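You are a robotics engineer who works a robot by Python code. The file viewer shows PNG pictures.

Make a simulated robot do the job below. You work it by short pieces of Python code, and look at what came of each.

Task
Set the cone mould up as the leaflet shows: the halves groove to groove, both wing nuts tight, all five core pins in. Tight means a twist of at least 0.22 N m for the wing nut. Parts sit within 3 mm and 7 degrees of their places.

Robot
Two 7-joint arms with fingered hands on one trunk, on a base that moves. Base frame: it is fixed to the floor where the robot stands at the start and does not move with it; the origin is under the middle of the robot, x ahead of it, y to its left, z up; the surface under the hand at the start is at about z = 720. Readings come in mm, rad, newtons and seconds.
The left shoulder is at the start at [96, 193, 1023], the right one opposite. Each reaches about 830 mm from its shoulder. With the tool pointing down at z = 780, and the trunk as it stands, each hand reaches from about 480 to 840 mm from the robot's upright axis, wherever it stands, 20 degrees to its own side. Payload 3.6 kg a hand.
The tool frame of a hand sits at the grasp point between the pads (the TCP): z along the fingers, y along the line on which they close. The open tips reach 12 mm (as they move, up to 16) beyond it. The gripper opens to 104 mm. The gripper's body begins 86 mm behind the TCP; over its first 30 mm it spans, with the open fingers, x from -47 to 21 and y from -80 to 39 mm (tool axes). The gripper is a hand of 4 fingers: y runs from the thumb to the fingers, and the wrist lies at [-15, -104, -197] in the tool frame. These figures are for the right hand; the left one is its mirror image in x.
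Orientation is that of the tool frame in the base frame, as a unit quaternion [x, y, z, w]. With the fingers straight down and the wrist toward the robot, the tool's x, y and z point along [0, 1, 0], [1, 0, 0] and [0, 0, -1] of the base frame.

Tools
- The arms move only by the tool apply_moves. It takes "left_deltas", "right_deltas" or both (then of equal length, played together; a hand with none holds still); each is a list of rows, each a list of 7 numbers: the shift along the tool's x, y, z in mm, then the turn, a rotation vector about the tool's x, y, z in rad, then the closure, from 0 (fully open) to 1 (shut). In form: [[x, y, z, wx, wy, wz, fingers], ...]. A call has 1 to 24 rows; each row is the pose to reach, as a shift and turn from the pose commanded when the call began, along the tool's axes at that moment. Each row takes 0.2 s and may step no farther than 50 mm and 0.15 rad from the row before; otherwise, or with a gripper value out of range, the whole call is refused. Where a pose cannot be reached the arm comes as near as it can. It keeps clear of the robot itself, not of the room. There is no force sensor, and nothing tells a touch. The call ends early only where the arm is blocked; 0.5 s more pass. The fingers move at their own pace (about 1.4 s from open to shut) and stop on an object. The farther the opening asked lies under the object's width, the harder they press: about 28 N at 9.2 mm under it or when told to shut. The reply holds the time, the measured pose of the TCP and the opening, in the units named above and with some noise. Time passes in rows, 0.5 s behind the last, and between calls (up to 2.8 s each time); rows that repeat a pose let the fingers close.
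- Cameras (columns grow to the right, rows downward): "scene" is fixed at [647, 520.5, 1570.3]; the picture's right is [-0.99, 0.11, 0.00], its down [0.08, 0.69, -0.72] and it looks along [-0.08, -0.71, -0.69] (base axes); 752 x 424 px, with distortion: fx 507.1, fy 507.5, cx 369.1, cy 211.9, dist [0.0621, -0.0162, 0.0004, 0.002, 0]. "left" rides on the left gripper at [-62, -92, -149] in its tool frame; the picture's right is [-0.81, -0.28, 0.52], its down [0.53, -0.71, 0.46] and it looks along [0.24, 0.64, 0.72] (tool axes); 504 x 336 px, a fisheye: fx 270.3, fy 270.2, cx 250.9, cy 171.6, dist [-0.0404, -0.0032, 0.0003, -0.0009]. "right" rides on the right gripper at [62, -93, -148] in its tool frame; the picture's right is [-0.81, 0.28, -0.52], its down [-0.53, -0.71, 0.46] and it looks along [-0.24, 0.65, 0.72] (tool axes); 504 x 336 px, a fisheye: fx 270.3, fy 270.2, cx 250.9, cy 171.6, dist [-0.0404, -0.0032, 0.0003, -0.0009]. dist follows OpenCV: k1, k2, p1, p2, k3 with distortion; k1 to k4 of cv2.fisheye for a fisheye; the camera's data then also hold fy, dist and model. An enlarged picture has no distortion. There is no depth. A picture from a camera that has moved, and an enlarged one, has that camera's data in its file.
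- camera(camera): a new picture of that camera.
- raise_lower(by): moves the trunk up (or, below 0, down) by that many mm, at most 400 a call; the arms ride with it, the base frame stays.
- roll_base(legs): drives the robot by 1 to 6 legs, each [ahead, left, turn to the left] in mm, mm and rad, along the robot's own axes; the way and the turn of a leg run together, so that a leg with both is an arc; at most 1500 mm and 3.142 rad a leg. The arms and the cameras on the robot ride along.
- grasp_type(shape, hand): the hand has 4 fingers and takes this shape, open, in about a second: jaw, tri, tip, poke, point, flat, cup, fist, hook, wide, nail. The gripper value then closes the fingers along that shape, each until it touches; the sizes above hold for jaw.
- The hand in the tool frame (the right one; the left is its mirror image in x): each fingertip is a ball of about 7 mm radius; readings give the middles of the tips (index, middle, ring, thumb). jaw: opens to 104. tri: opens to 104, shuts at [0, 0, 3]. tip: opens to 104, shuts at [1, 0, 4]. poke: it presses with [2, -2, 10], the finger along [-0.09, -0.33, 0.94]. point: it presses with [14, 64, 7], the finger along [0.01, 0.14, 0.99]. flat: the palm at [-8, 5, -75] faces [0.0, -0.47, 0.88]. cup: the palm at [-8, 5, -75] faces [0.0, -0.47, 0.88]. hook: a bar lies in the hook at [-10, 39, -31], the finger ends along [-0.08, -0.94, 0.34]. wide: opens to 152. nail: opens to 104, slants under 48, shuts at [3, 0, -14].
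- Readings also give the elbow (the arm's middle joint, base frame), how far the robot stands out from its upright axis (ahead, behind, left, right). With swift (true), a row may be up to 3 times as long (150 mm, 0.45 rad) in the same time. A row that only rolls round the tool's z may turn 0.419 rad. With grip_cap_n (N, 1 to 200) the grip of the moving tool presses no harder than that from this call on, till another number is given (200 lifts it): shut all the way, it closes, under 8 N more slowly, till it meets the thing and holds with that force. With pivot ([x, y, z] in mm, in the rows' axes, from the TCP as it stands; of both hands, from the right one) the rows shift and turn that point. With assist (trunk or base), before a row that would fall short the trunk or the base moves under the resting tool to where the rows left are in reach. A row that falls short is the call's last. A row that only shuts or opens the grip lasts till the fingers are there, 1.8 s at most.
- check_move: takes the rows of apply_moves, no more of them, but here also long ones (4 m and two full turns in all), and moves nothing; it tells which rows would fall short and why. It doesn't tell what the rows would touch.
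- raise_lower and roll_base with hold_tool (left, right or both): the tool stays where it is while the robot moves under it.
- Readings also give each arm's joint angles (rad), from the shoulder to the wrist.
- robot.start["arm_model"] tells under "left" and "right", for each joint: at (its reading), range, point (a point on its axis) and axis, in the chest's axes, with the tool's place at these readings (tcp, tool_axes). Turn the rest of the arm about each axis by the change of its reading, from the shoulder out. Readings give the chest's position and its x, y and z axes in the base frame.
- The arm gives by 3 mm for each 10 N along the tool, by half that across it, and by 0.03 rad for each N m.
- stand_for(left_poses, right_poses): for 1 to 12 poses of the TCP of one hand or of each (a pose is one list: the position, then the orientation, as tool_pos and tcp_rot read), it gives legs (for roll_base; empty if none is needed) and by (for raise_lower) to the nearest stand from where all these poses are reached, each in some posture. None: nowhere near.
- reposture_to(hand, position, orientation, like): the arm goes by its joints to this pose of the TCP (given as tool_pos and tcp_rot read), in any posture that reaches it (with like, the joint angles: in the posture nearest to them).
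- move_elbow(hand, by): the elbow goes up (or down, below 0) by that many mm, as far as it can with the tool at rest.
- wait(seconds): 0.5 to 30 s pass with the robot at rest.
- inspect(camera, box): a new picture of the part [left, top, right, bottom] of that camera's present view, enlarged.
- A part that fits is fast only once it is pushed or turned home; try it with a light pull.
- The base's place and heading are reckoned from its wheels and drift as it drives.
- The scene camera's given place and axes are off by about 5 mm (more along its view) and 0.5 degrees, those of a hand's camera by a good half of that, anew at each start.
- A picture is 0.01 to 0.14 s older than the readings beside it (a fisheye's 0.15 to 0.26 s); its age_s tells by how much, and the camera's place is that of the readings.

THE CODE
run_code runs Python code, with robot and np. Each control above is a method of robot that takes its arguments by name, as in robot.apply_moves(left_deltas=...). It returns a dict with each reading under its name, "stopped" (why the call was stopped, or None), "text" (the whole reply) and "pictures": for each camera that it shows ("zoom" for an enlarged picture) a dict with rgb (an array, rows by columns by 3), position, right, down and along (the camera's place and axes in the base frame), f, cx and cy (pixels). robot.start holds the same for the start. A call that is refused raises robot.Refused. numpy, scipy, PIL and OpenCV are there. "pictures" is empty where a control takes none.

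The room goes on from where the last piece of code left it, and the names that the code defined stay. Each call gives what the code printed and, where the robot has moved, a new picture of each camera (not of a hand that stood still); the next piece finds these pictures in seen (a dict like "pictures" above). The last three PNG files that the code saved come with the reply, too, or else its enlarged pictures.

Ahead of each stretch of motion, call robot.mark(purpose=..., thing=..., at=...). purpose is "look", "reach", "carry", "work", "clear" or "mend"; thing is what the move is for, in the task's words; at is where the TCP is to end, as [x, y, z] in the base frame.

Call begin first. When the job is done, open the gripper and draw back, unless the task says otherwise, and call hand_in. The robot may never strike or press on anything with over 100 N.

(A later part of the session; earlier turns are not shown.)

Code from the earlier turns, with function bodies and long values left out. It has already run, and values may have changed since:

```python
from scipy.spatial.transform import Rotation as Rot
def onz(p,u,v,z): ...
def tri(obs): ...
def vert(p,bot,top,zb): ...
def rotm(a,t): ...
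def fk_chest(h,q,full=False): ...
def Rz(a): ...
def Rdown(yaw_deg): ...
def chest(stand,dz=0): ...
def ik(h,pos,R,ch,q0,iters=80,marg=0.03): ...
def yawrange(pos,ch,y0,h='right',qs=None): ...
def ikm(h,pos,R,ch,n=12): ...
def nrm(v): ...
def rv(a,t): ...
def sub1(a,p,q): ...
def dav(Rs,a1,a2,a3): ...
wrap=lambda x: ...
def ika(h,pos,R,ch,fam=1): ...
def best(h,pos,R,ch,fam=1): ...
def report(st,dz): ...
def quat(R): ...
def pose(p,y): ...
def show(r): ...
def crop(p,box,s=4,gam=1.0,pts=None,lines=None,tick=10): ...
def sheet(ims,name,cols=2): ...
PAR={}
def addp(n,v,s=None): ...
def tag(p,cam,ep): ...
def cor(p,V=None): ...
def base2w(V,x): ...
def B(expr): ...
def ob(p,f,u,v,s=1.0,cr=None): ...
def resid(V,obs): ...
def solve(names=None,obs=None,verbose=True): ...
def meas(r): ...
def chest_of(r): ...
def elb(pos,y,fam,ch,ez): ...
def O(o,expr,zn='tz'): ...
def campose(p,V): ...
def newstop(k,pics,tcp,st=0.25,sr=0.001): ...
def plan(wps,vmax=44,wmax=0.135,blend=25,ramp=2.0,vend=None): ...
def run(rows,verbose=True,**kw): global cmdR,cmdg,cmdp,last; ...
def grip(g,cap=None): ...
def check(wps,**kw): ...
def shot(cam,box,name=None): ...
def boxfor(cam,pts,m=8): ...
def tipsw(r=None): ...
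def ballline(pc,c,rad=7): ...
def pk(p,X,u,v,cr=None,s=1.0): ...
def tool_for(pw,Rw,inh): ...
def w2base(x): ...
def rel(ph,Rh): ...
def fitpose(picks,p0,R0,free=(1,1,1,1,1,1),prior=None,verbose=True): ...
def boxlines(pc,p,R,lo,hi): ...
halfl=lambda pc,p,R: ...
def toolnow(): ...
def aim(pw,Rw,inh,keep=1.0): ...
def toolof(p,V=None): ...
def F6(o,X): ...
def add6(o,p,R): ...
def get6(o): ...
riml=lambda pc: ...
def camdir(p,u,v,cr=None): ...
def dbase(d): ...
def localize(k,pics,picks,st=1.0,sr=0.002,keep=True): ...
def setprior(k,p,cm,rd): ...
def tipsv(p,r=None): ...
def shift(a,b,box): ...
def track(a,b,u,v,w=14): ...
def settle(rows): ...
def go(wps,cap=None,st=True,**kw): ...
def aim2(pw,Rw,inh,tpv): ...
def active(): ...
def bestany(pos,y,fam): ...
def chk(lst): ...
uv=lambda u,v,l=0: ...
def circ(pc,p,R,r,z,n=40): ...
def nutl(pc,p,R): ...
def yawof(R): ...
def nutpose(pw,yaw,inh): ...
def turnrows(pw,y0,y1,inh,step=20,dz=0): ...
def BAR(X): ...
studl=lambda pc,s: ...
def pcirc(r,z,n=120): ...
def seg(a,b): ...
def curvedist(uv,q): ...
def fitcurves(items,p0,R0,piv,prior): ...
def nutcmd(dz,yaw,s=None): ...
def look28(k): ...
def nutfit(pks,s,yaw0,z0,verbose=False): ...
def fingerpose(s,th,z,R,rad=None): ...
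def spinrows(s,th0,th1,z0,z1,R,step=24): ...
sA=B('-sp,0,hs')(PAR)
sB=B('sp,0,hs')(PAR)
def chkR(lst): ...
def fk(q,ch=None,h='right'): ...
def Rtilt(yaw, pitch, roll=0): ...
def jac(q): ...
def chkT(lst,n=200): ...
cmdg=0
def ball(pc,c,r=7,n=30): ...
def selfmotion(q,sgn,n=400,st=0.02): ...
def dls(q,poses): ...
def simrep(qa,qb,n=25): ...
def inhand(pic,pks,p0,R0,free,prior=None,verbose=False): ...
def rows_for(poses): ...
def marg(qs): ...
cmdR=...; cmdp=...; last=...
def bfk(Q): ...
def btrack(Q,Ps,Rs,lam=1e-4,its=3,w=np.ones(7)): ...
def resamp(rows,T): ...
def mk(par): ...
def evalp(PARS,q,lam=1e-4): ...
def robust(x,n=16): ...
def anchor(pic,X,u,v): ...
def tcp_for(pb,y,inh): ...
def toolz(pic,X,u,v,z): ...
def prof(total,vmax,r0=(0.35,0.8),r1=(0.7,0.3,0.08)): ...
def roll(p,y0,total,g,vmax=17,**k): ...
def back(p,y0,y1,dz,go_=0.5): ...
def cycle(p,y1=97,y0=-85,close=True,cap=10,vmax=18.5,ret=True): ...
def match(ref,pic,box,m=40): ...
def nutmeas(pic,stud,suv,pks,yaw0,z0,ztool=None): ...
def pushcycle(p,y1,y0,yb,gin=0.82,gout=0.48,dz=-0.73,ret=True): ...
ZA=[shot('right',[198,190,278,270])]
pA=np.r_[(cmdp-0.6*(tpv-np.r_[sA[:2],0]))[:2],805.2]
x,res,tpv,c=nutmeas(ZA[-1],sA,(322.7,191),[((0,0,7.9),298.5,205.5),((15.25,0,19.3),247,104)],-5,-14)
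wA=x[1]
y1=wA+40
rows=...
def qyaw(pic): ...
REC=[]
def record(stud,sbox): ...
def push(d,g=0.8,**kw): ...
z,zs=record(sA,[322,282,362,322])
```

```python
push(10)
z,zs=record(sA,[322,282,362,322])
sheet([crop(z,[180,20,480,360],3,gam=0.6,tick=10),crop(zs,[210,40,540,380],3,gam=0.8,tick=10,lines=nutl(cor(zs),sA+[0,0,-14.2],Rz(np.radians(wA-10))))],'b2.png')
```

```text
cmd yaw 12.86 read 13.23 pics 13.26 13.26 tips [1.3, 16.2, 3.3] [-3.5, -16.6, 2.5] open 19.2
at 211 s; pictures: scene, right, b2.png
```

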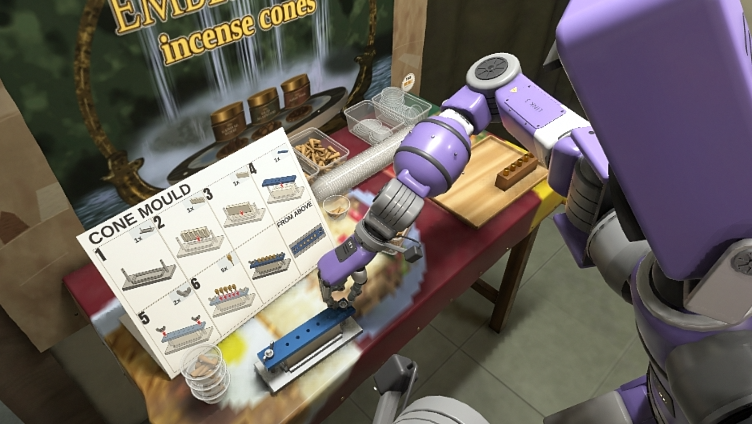

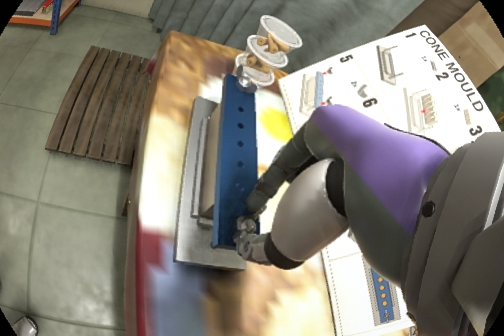

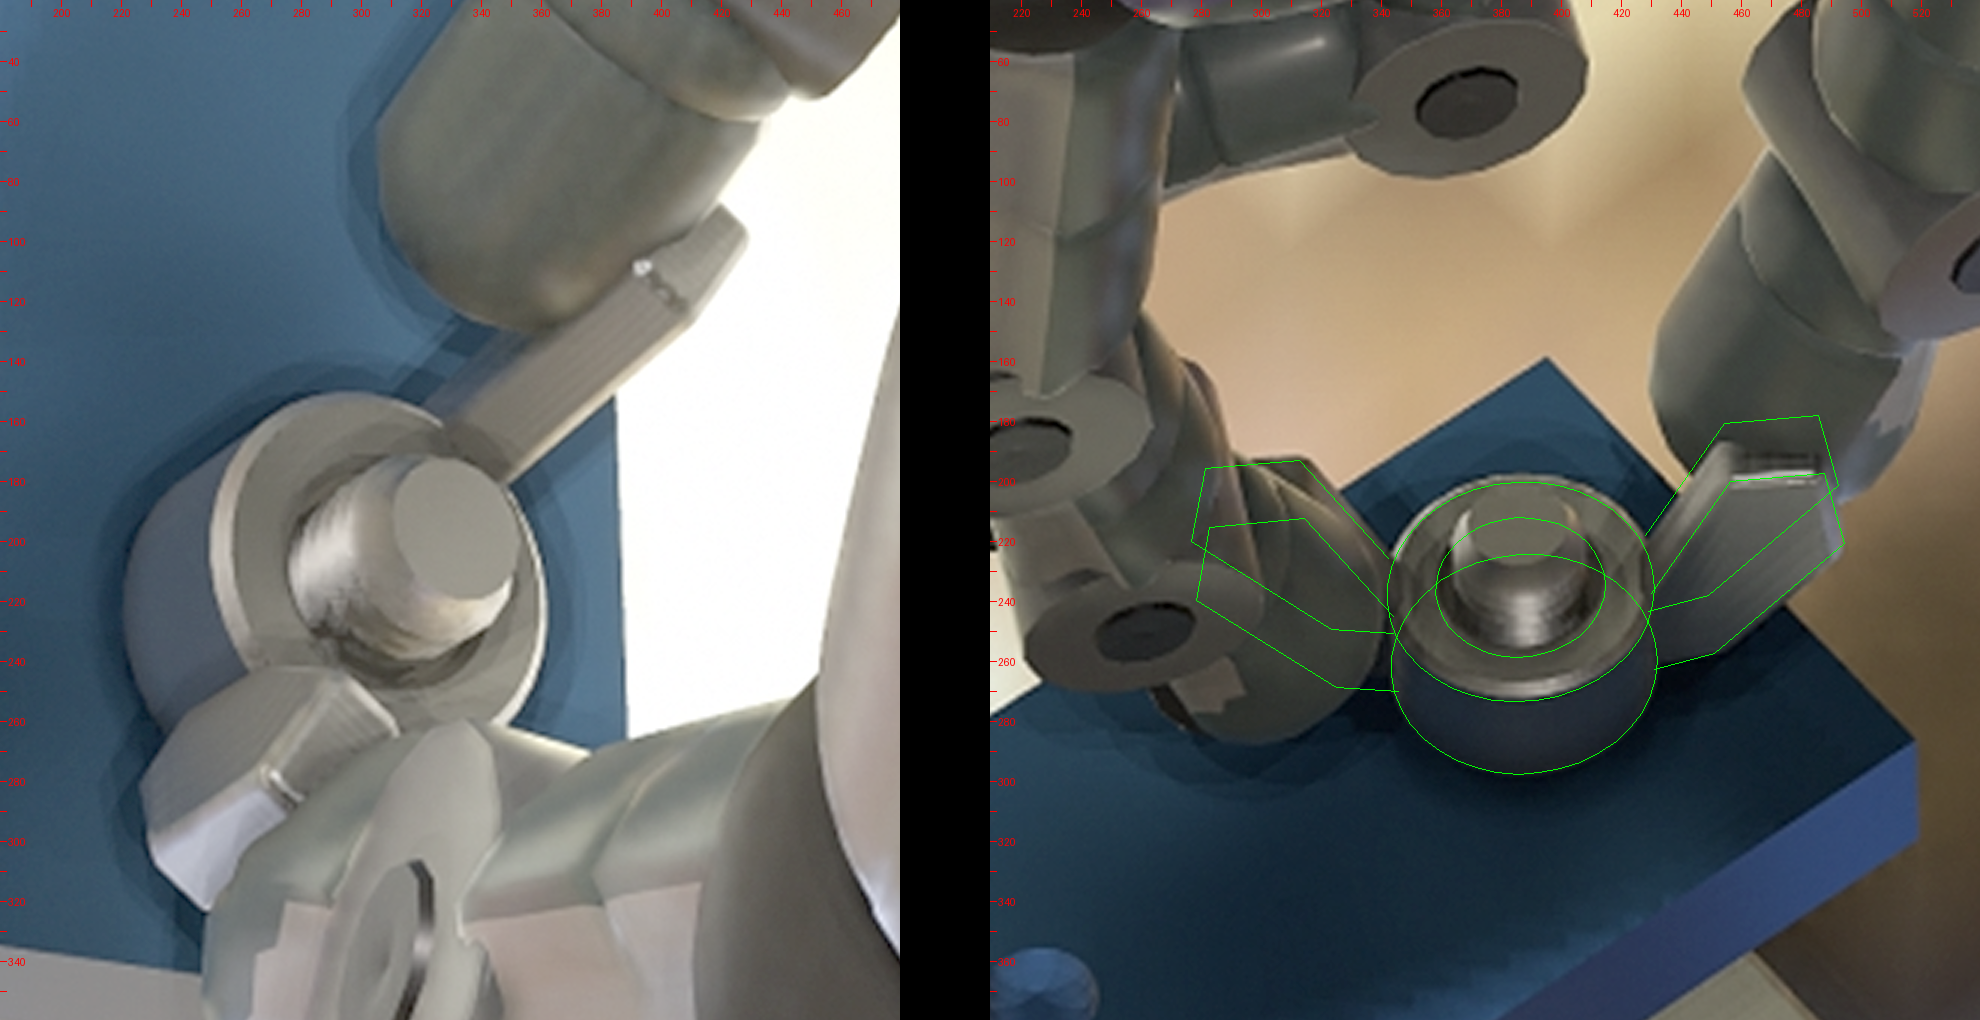

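```python
push(20)
z,zs=record(sA,[322,282,362,322])
sheet([crop(z,[180,20,480,360],3,gam=0.6,tick=10),crop(zs,[210,40,540,380],3,gam=0.8,tick=10,lines=nutl(cor(zs),sA+[0,0,-14.2],Rz(np.radians(wA-30))))],'b2.png')
```

```text
cmd yaw -7.14 read -6.49 pics -6.38 -6.38 tips [1.4, 17.3, 4.8] [-6.2, -19.1, 1.9] open 20.1
at 212 s; pictures: scene, right, b2.png
```

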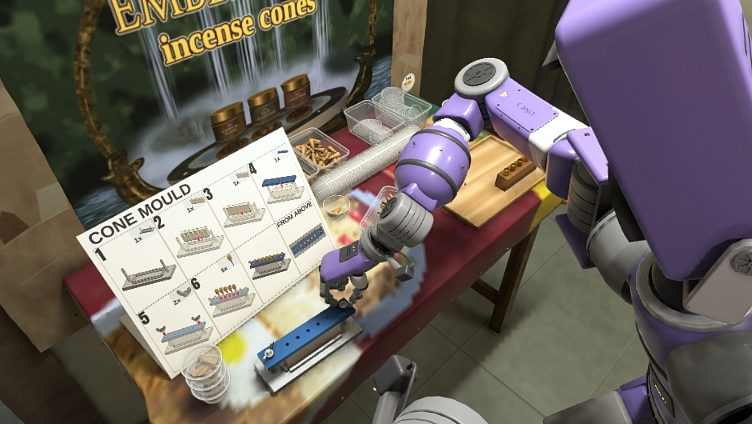

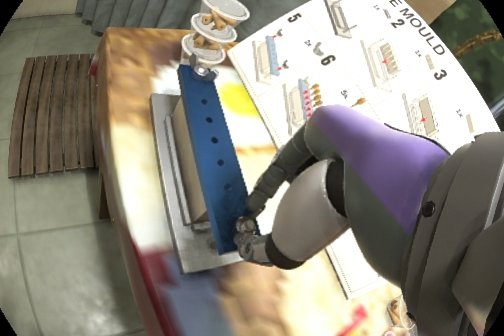

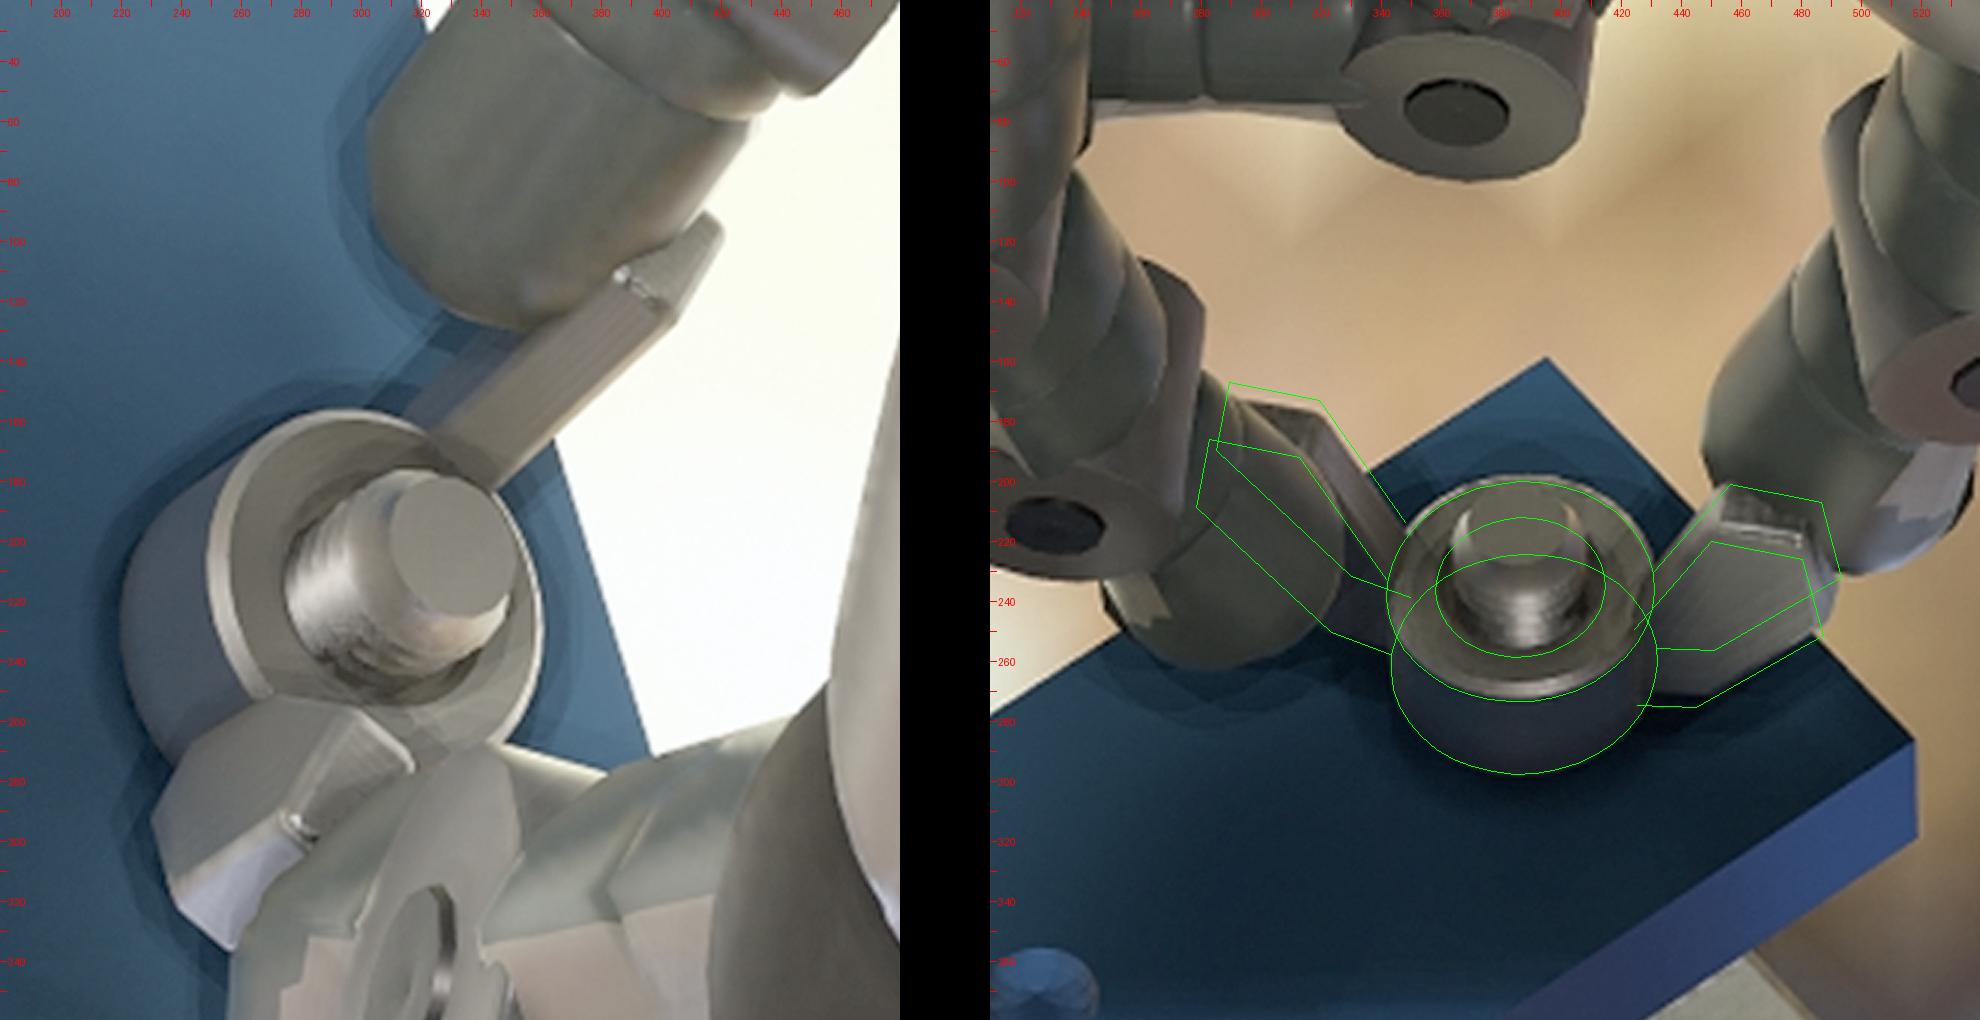

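```python
push(12)
z,zs=record(sA,[322,282,362,322])
sheet([crop(z,[180,20,480,360],3,gam=0.6,tick=10),crop(zs,[210,40,540,380],3,gam=0.8,tick=10,lines=nutl(cor(zs),sA+[0,0,-14.2],Rz(np.radians(wA-37))))],'b2.png')
for R_ in REC:
    p_,M=meas(R_['r']);print(round(R_['y'],2),'rot err',np.round(Rot.from_matrix(M@Rdown(R_['y']).T).as_rotvec(),4),'pos err',p_-pA,toolof(R_['z'],PAR)[0]-pA)
```

```text
cmd yaw -19.14 read -18.39 pics -18.30 -18.30 tips [1.4, 17.3, 4.8] [-7.0, -18.7, 1.7] open 20.0
34.86 rot err [-0.  0. -0.] pos err [-0.07  0.06 -0.9 ] [-0.59 -1.05  0.52]
22.86 rot err [0.   0.   0.01] pos err [-0.27  0.16 -0.6 ] [-0.46 -0.27  0.75]
12.86 rot err [ 0.   -0.    0.01] pos err [0.73 1.26 0.  ] [0.57 0.95 0.48]
-7.14 rot err [ 0.   -0.01  0.01] pos err [1.23 1.76 0.5 ] [0.7  0.97 0.24]
-19.14 rot err [ 0.   -0.01  0.01] pos err [1.33 3.56 0.1 ] [1.24 2.25 1.75]
at 213 s; pictures: scene, right, b2.png
```

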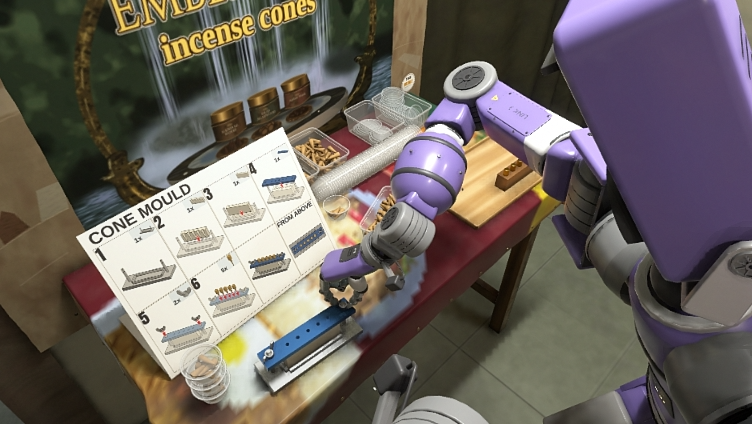

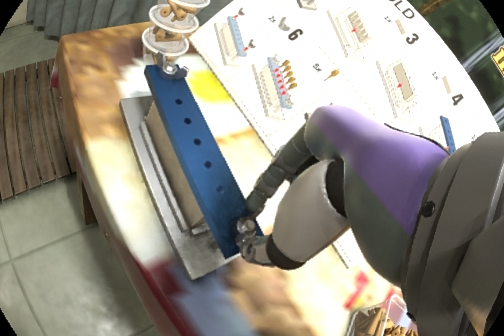

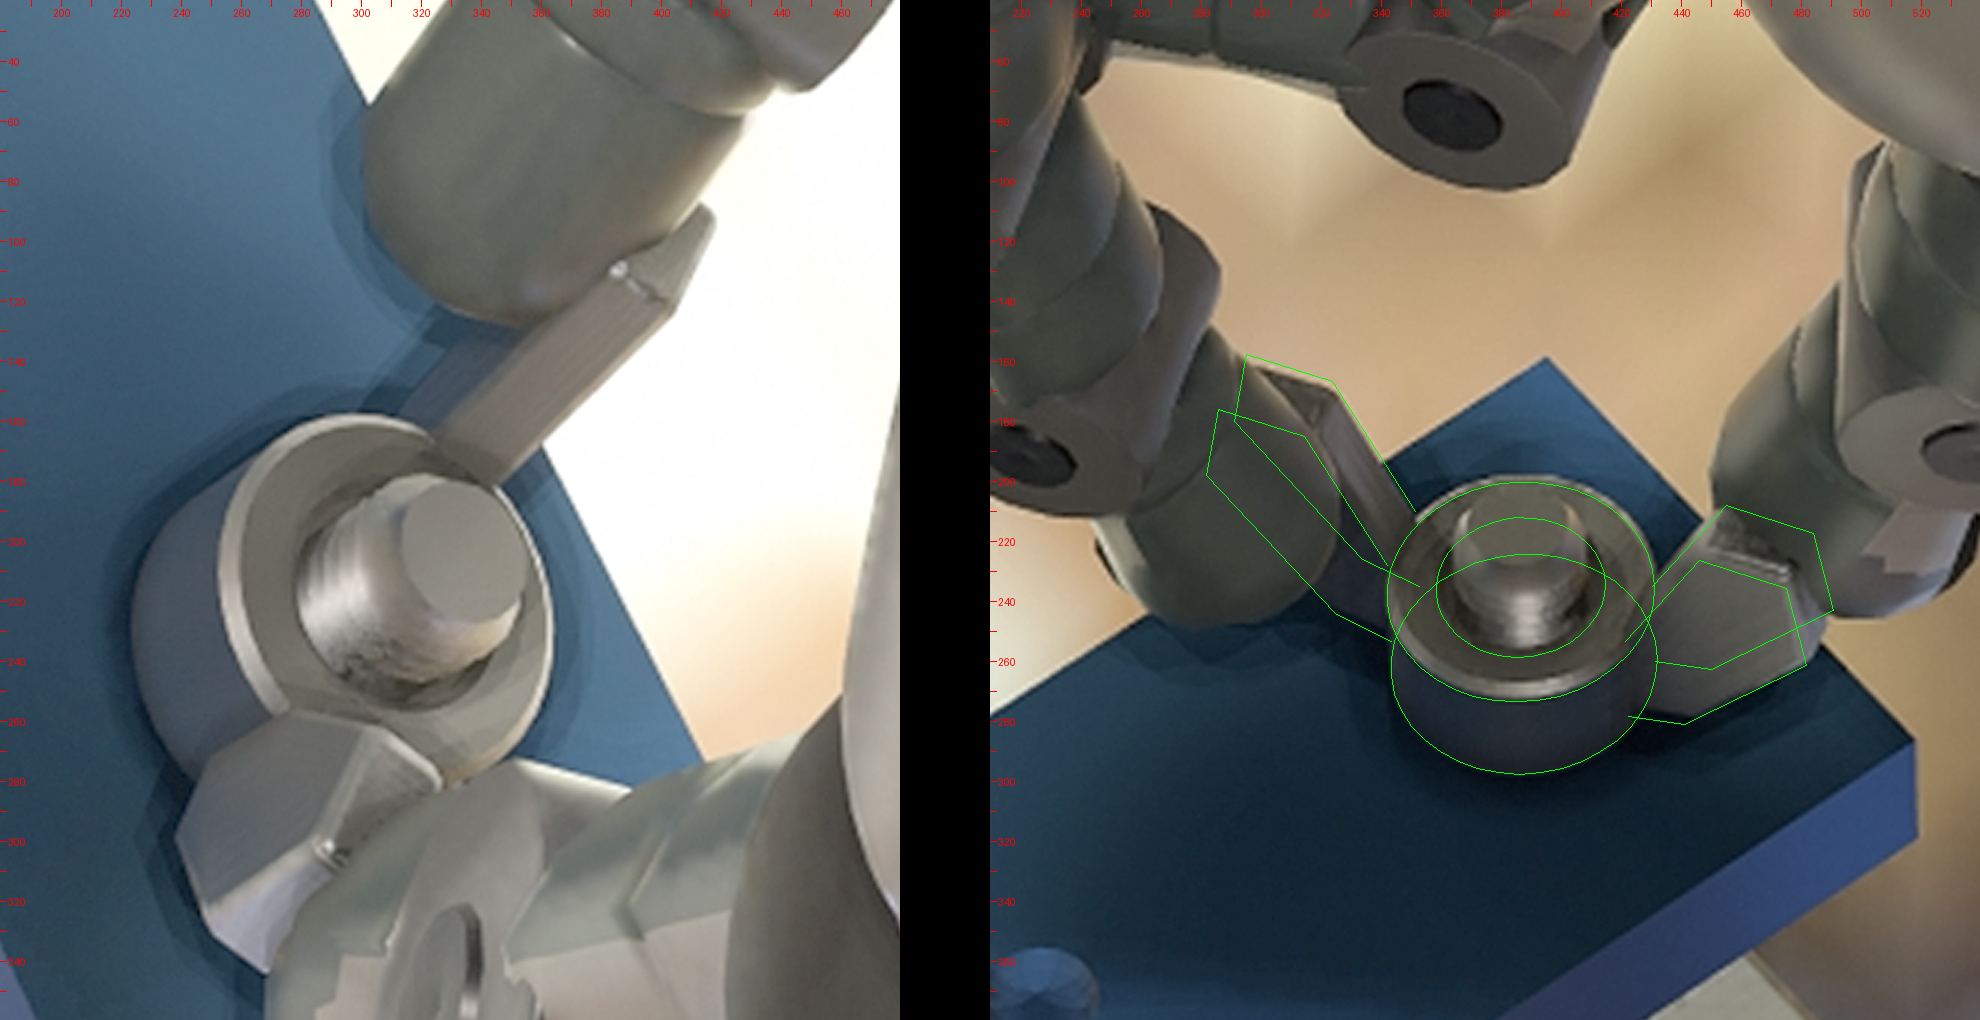

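```python
robot.mark(purpose='reach',thing='second wing nut',at=[766,48,805])
pB=np.array([765.4,48.0,805.3]);y=yawof(cmdR)
rows=[(cmdp,Rdown(y+9),0.78),(cmdp,Rdown(y+22),0.7)]
sv=cmdp,cmdR,cmdg;cmdp,cmdR,cmdg=rows[-1]
rows+=settle(plan([(cmdp+[0,0,12],y+30,0.66),(cmdp+[3,2,29],y+42,0.66),(pB+[-3,-2,29],108,0.68),(pB,114,0.72)],vmax=36,wmax=0.3,blend=12))
cmdp,cmdR,cmdg=sv;print(len(rows))
r=run(rows,swift=True)
z=shot('right',[198,190,278,270]);zs=shot('scene',[322,282,362,322])
sheet([crop(z,[180,60,480,340],3,gam=0.6,tick=10),crop(zs,[210,80,540,360],3,gam=0.8,tick=10,lines=nutl(cor(zs),sA+[0,0,-13.8],Rz(np.radians(wA-37))))],'b2.png')
```

```text
12
t 216.2 pos [764.2  47.  805.7] err [-1.2 -1.   0.4] rot err [0.0004, -0.002, 0.0022] open 28.1 g 0.72
  tips [[0.5, 21.8, 4.5], [-8.6, -2.7, -46.9], [-25.0, -6.8, -55.2], [0.0, -22.1, 3.0]] q [1.943, 0.586, -1.642, 0.866, 2.211, -1.463, -1.808] elbow [546.0, -94.7, 1069.2] chest z 1130.0
at 216 s; pictures: scene, right, b2.png
```

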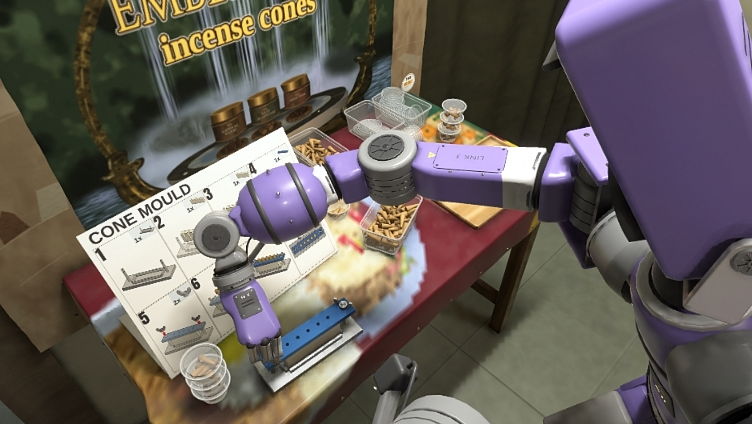

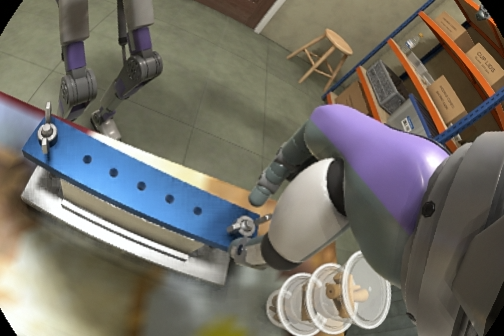

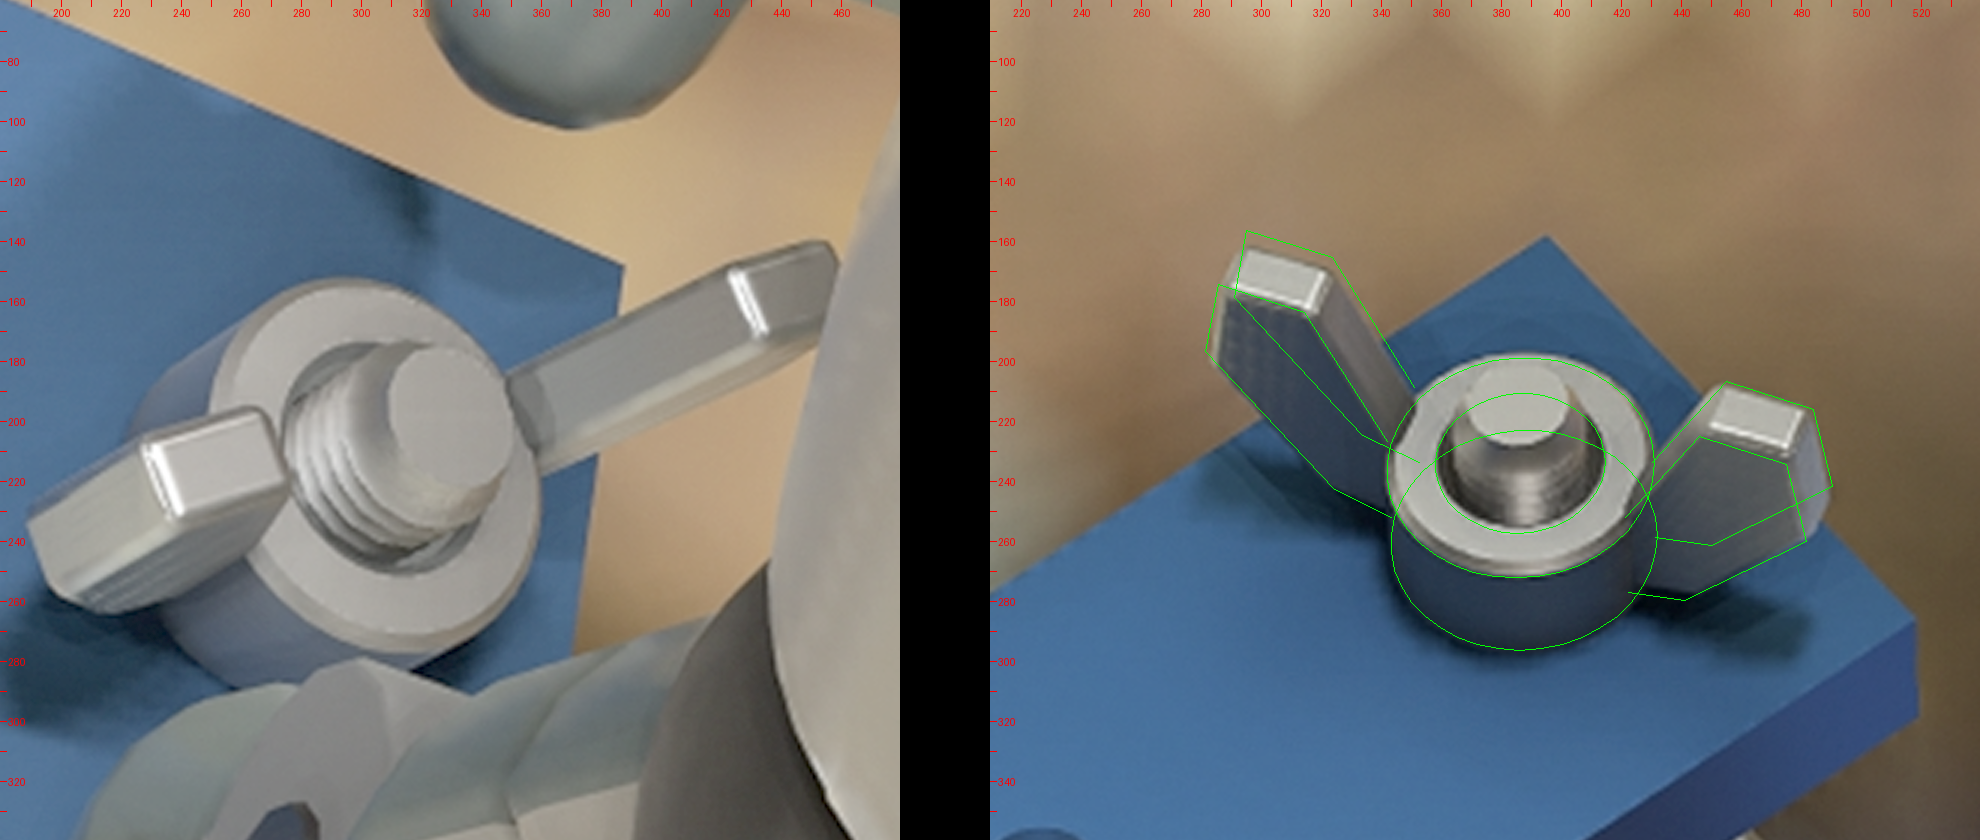

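```python
robot.mark(purpose='work',thing='second wing nut',at=[766,48,805])
REC_A=REC;REC=[]
pB=np.array([765.6,48.1,805.2])
rows=[(pB,Rdown(112),0.8)]+roll(pB,112,-74,0.8,vmax=13,r0=(0.4,0.8),r1=(0.6,0.2,0.015))
r=run(rows,verbose=False,grip_cap_n=30)
z,zs=record(sB,[248,332,288,372])
sheet([crop(z,[180,20,480,360],3,gam=0.6,tick=10),crop(zs,[210,40,540,380],3,gam=0.8,tick=10,lines=nutl(cor(zs),sB+[0,0,-13.8],Rz(np.radians(38-26))))],'b2.png')
```

```text
cmd yaw 38.00 read 38.20 pics 38.36 38.36 tips [-0.6, 23.5, 4.6] [0.9, -17.9, 2.5] open 23.4
at 219 s; pictures: scene, right, b2.png
```

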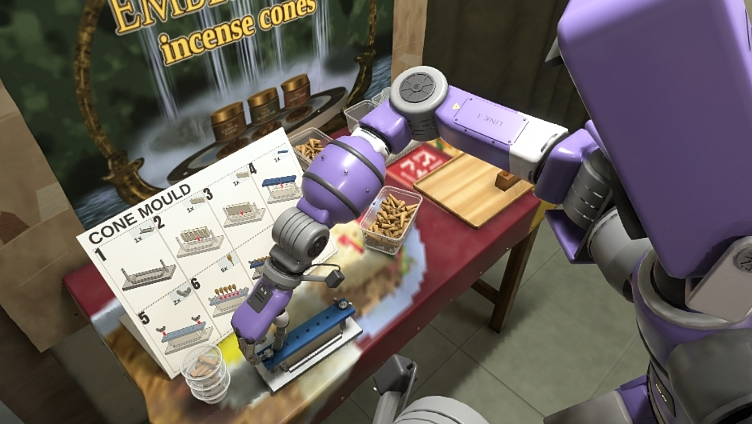

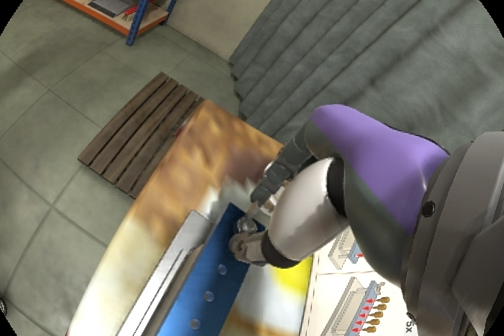

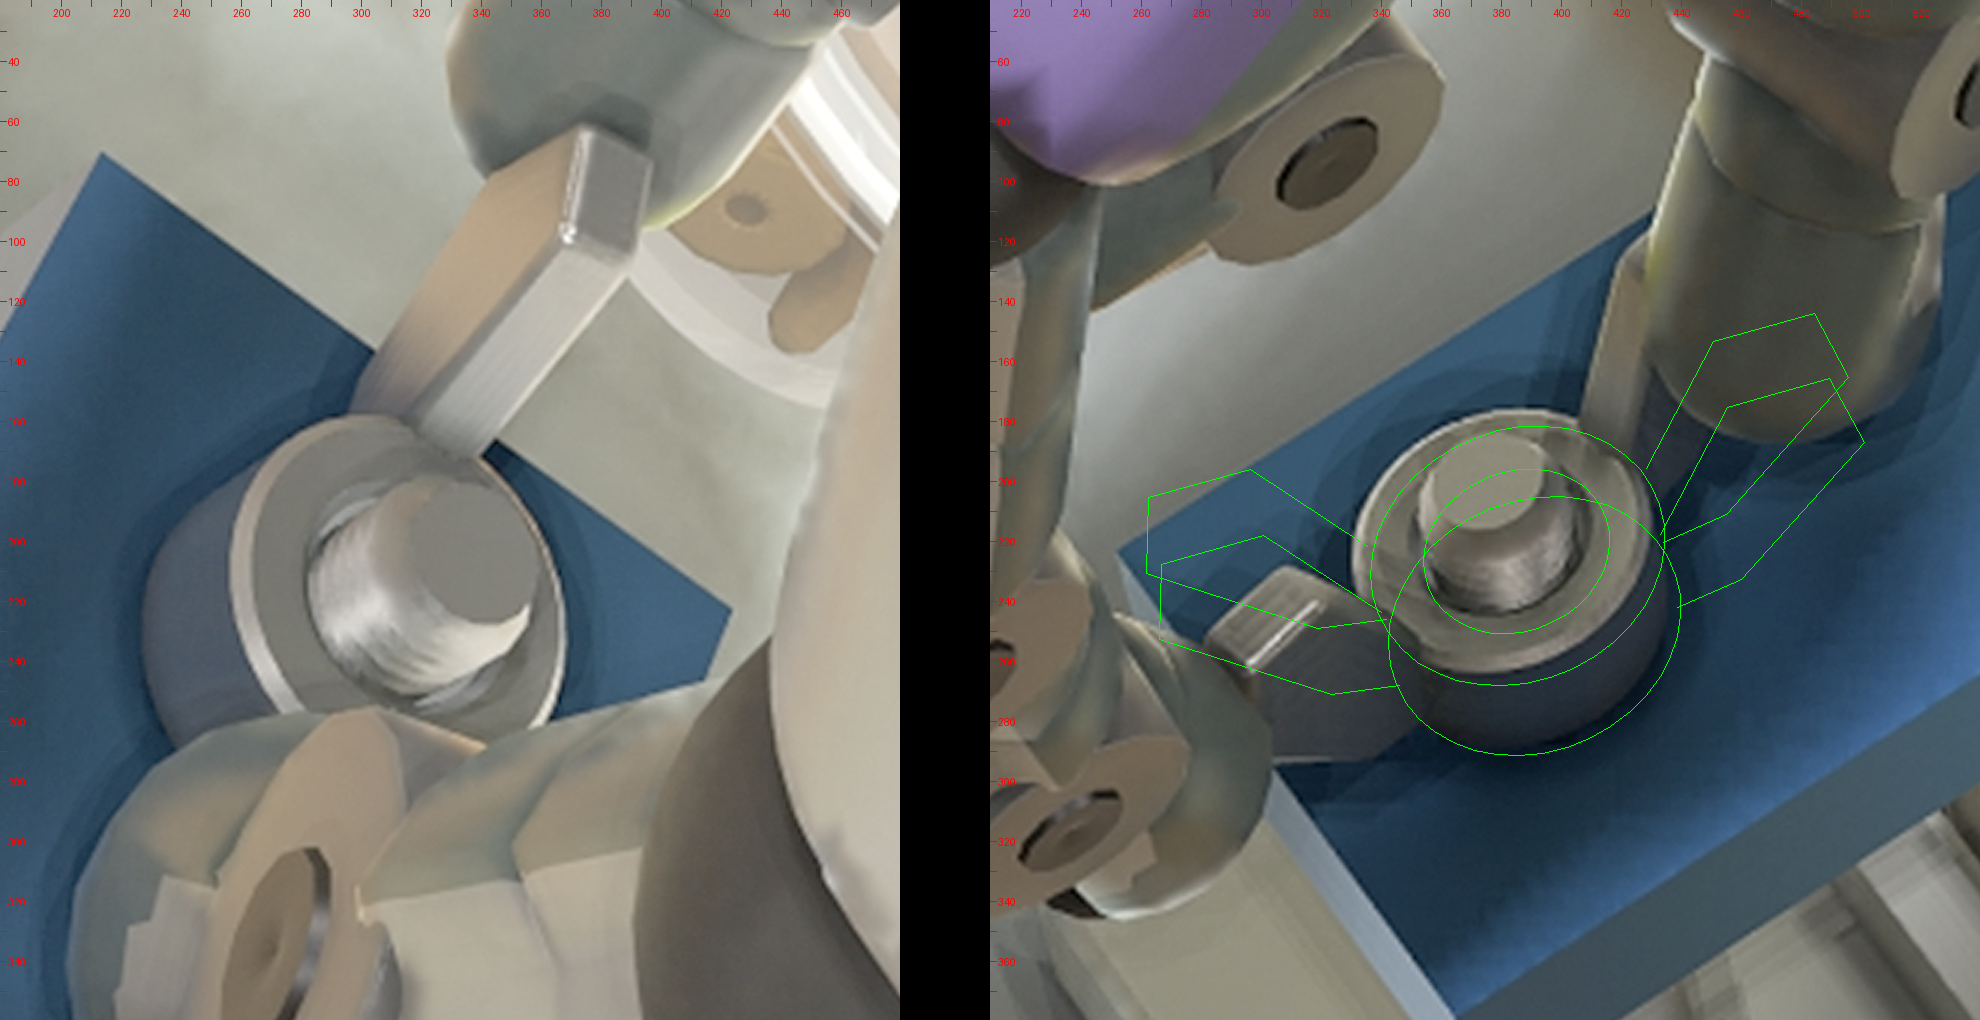

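```python
zsA=shot('scene',[322,282,362,322]);zsB=REC[-1]['zs']
XB=onz(cor(zsB),373.5,199.5,sB[2]);print(XB,XB-sB)
x,res,tpv,c=nutmeas(REC[-1]['z'],XB,(338,204),[((0,0,7.9),315,216),((15.25,0,19.3),381,85)],39,-14);print(x,res,tpv-cmdp,cmdp)
sheet([crop(zsA,[270,140,510,320],4,gam=0.8,tick=10,lines=studl(cor(zsA),sA)[:1]+nutl(cor(zsA),sA+[0,0,-13.8],Rz(np.radians(wA-37)))),crop(zsB,[260,120,500,300],4,gam=0.8,tick=10,lines=studl(cor(zsB),XB)[:1]+nutl(cor(zsB),XB+[0,0,-13.8],Rz(np.radians(x[1]))))],'b2.png')
```

```text
[766.87  47.25 800.25] [ 1.17 -0.95  0.  ]
[-13.86  44.65] [-1.7  3.2  1.4 -2.9] [0.43 0.8  0.  ] [765.6  48.1 805.2]
at 219 s; pictures: b2.png
```

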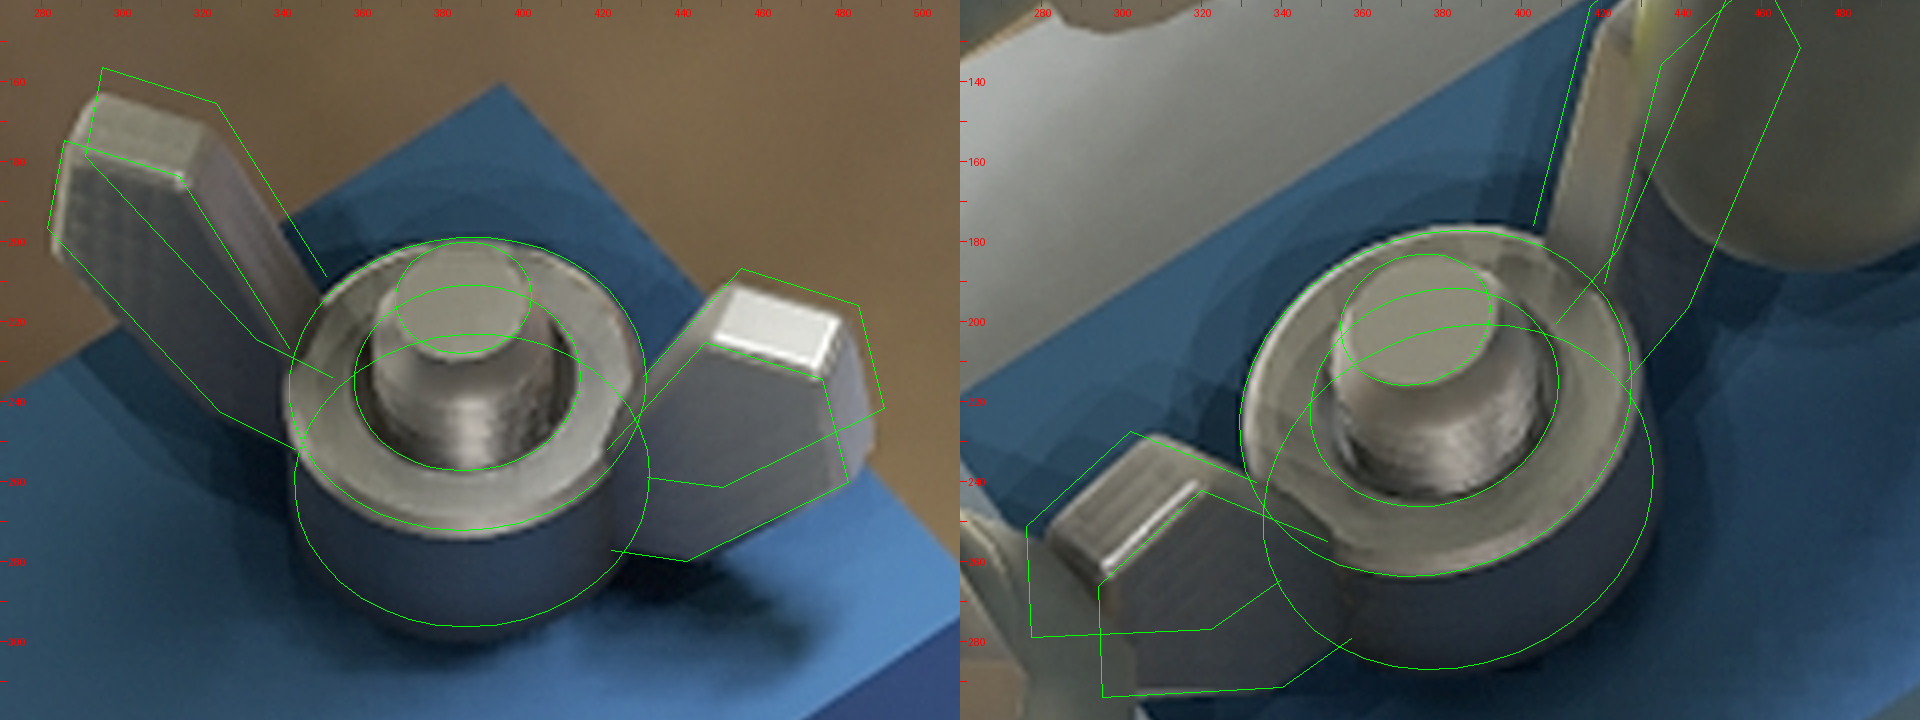

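```python
sB_old=sB.copy();sB=XB.copy();wB=44.6
pB=np.array([766.6,46.9,805.0])
rows=[(cmdp,Rdown(37.9),0.48),(pB,Rdown(44),0.48)]+roll(pB,44,42,0.48,vmax=20,r0=(0.6,),r1=(0.6,0.2))+[(pB,Rdown(86),0.82)]+[(pB,Rdown(y),0.82) for y in (81,74,67,62,60.15,60)]
r=run(rows,verbose=False,grip_cap_n=30)
z,zs=record(sB,[248,332,288,372])
sheet([crop(z,[180,20,480,360],3,gam=0.6,tick=10),crop(zs,[210,40,540,380],3,gam=0.8,tick=10,lines=nutl(cor(zs),sB+[0,0,-13.8],Rz(np.radians(wB))))],'b2.png')
```

```text
cmd yaw 60.00 read 60.34 pics 60.23 60.23 tips [0.4, 16.9, 4.3] [-2.3, -19.3, 2.9] open 17.4
at 223 s; pictures: scene, right, b2.png
```

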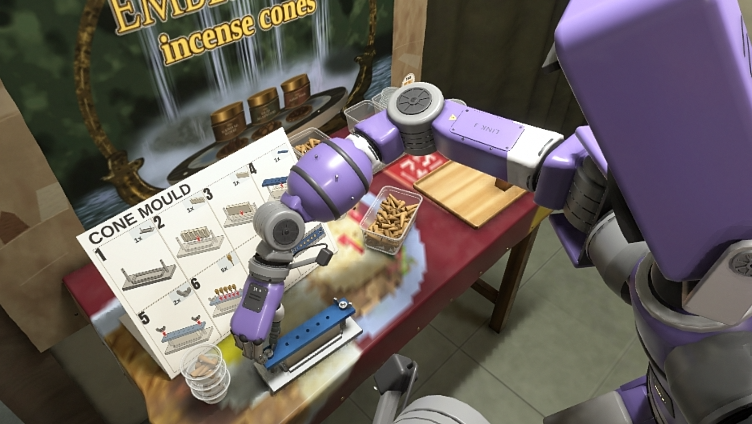

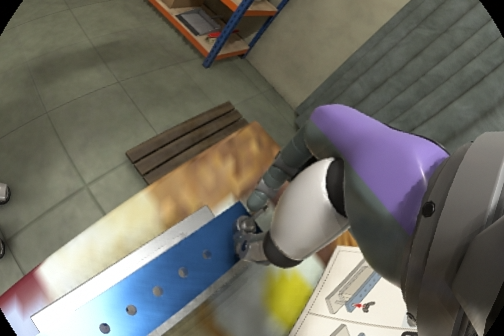

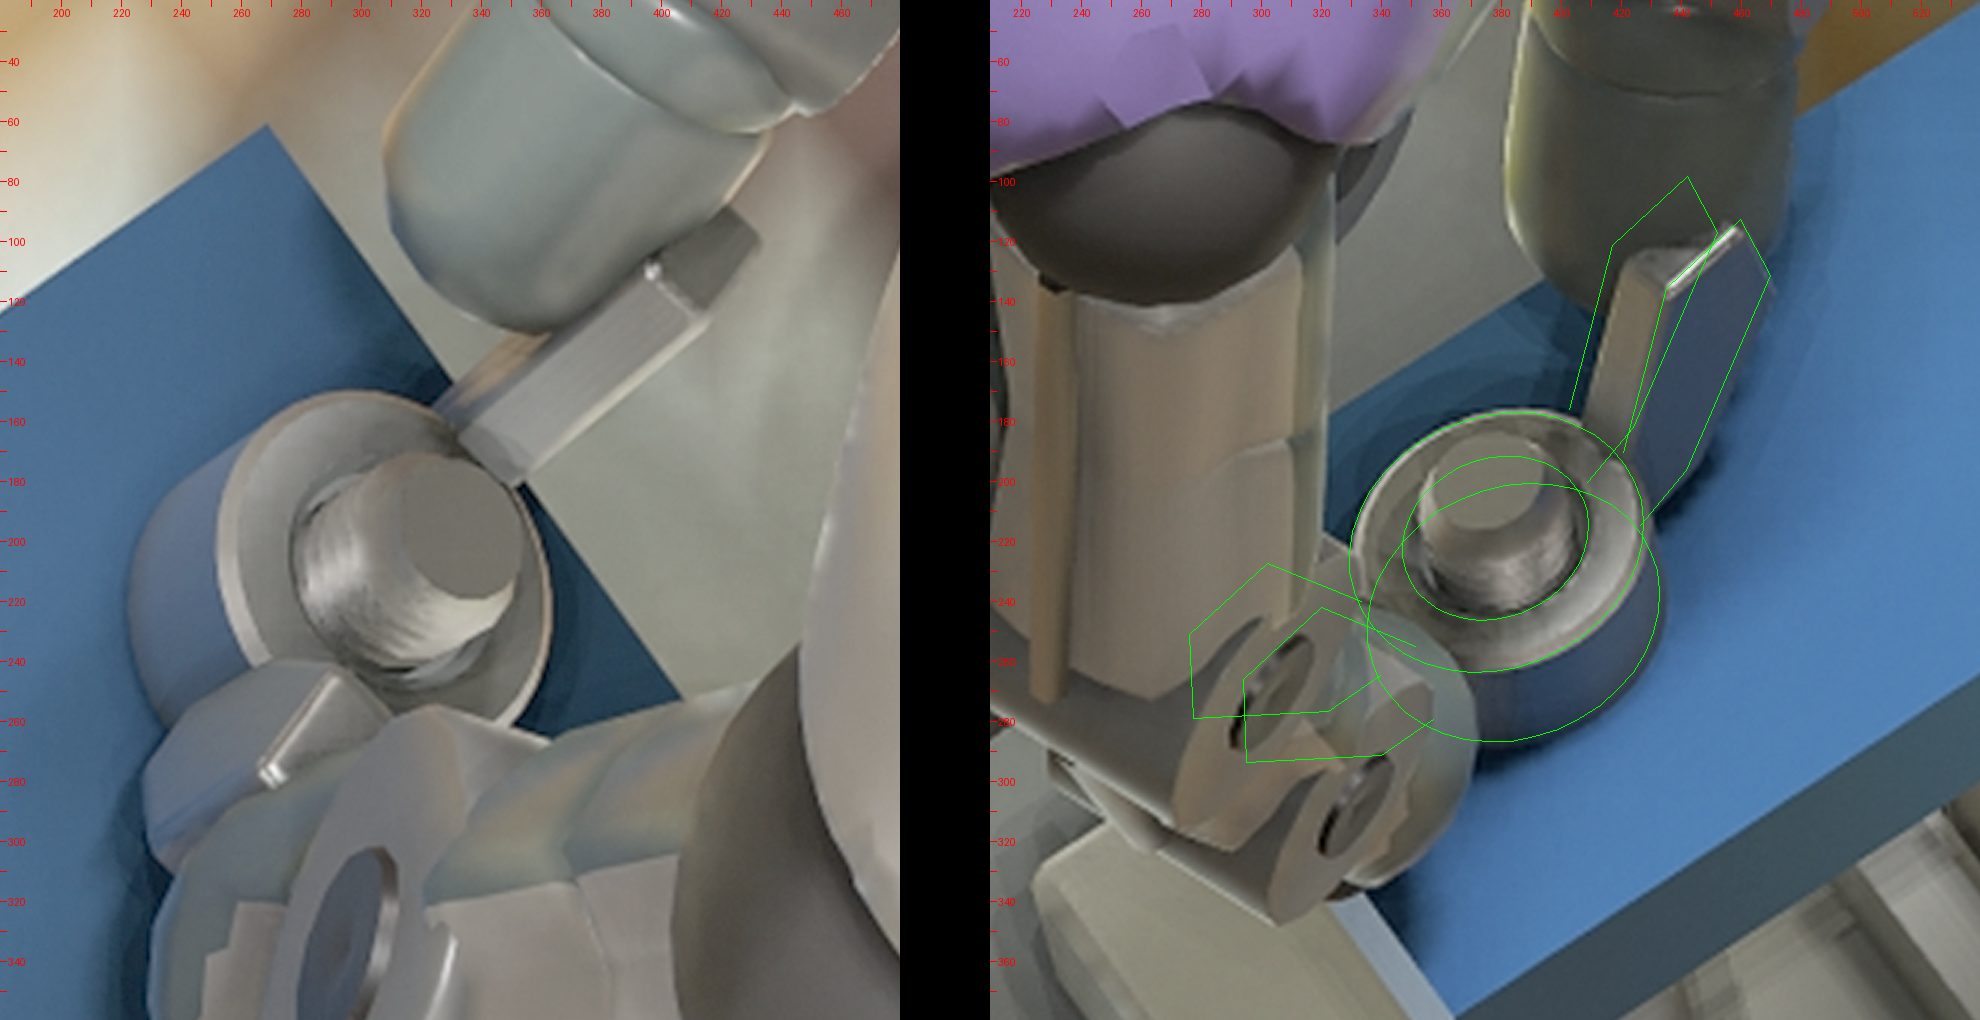

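```python
push(7,g=0.82)
z,zs=record(sB,[248,332,288,372])
print(meas(last)[0]-pB)
sheet([crop(z,[180,20,480,360],3,gam=0.6,tick=10),crop(zs,[210,40,540,380],3,gam=0.8,tick=10,lines=nutl(cor(zs),sB+[0,0,-13.8],Rz(np.radians(wB))))],'b2.png')
```

```text
cmd yaw 53.00 read 53.28 pics 53.42 53.42 tips [0.4, 16.9, 4.3] [-1.2, -19.3, 3.0] open 20.1
[0.3 2.7 0.1]
at 224 s; pictures: scene, right, b2.png
```

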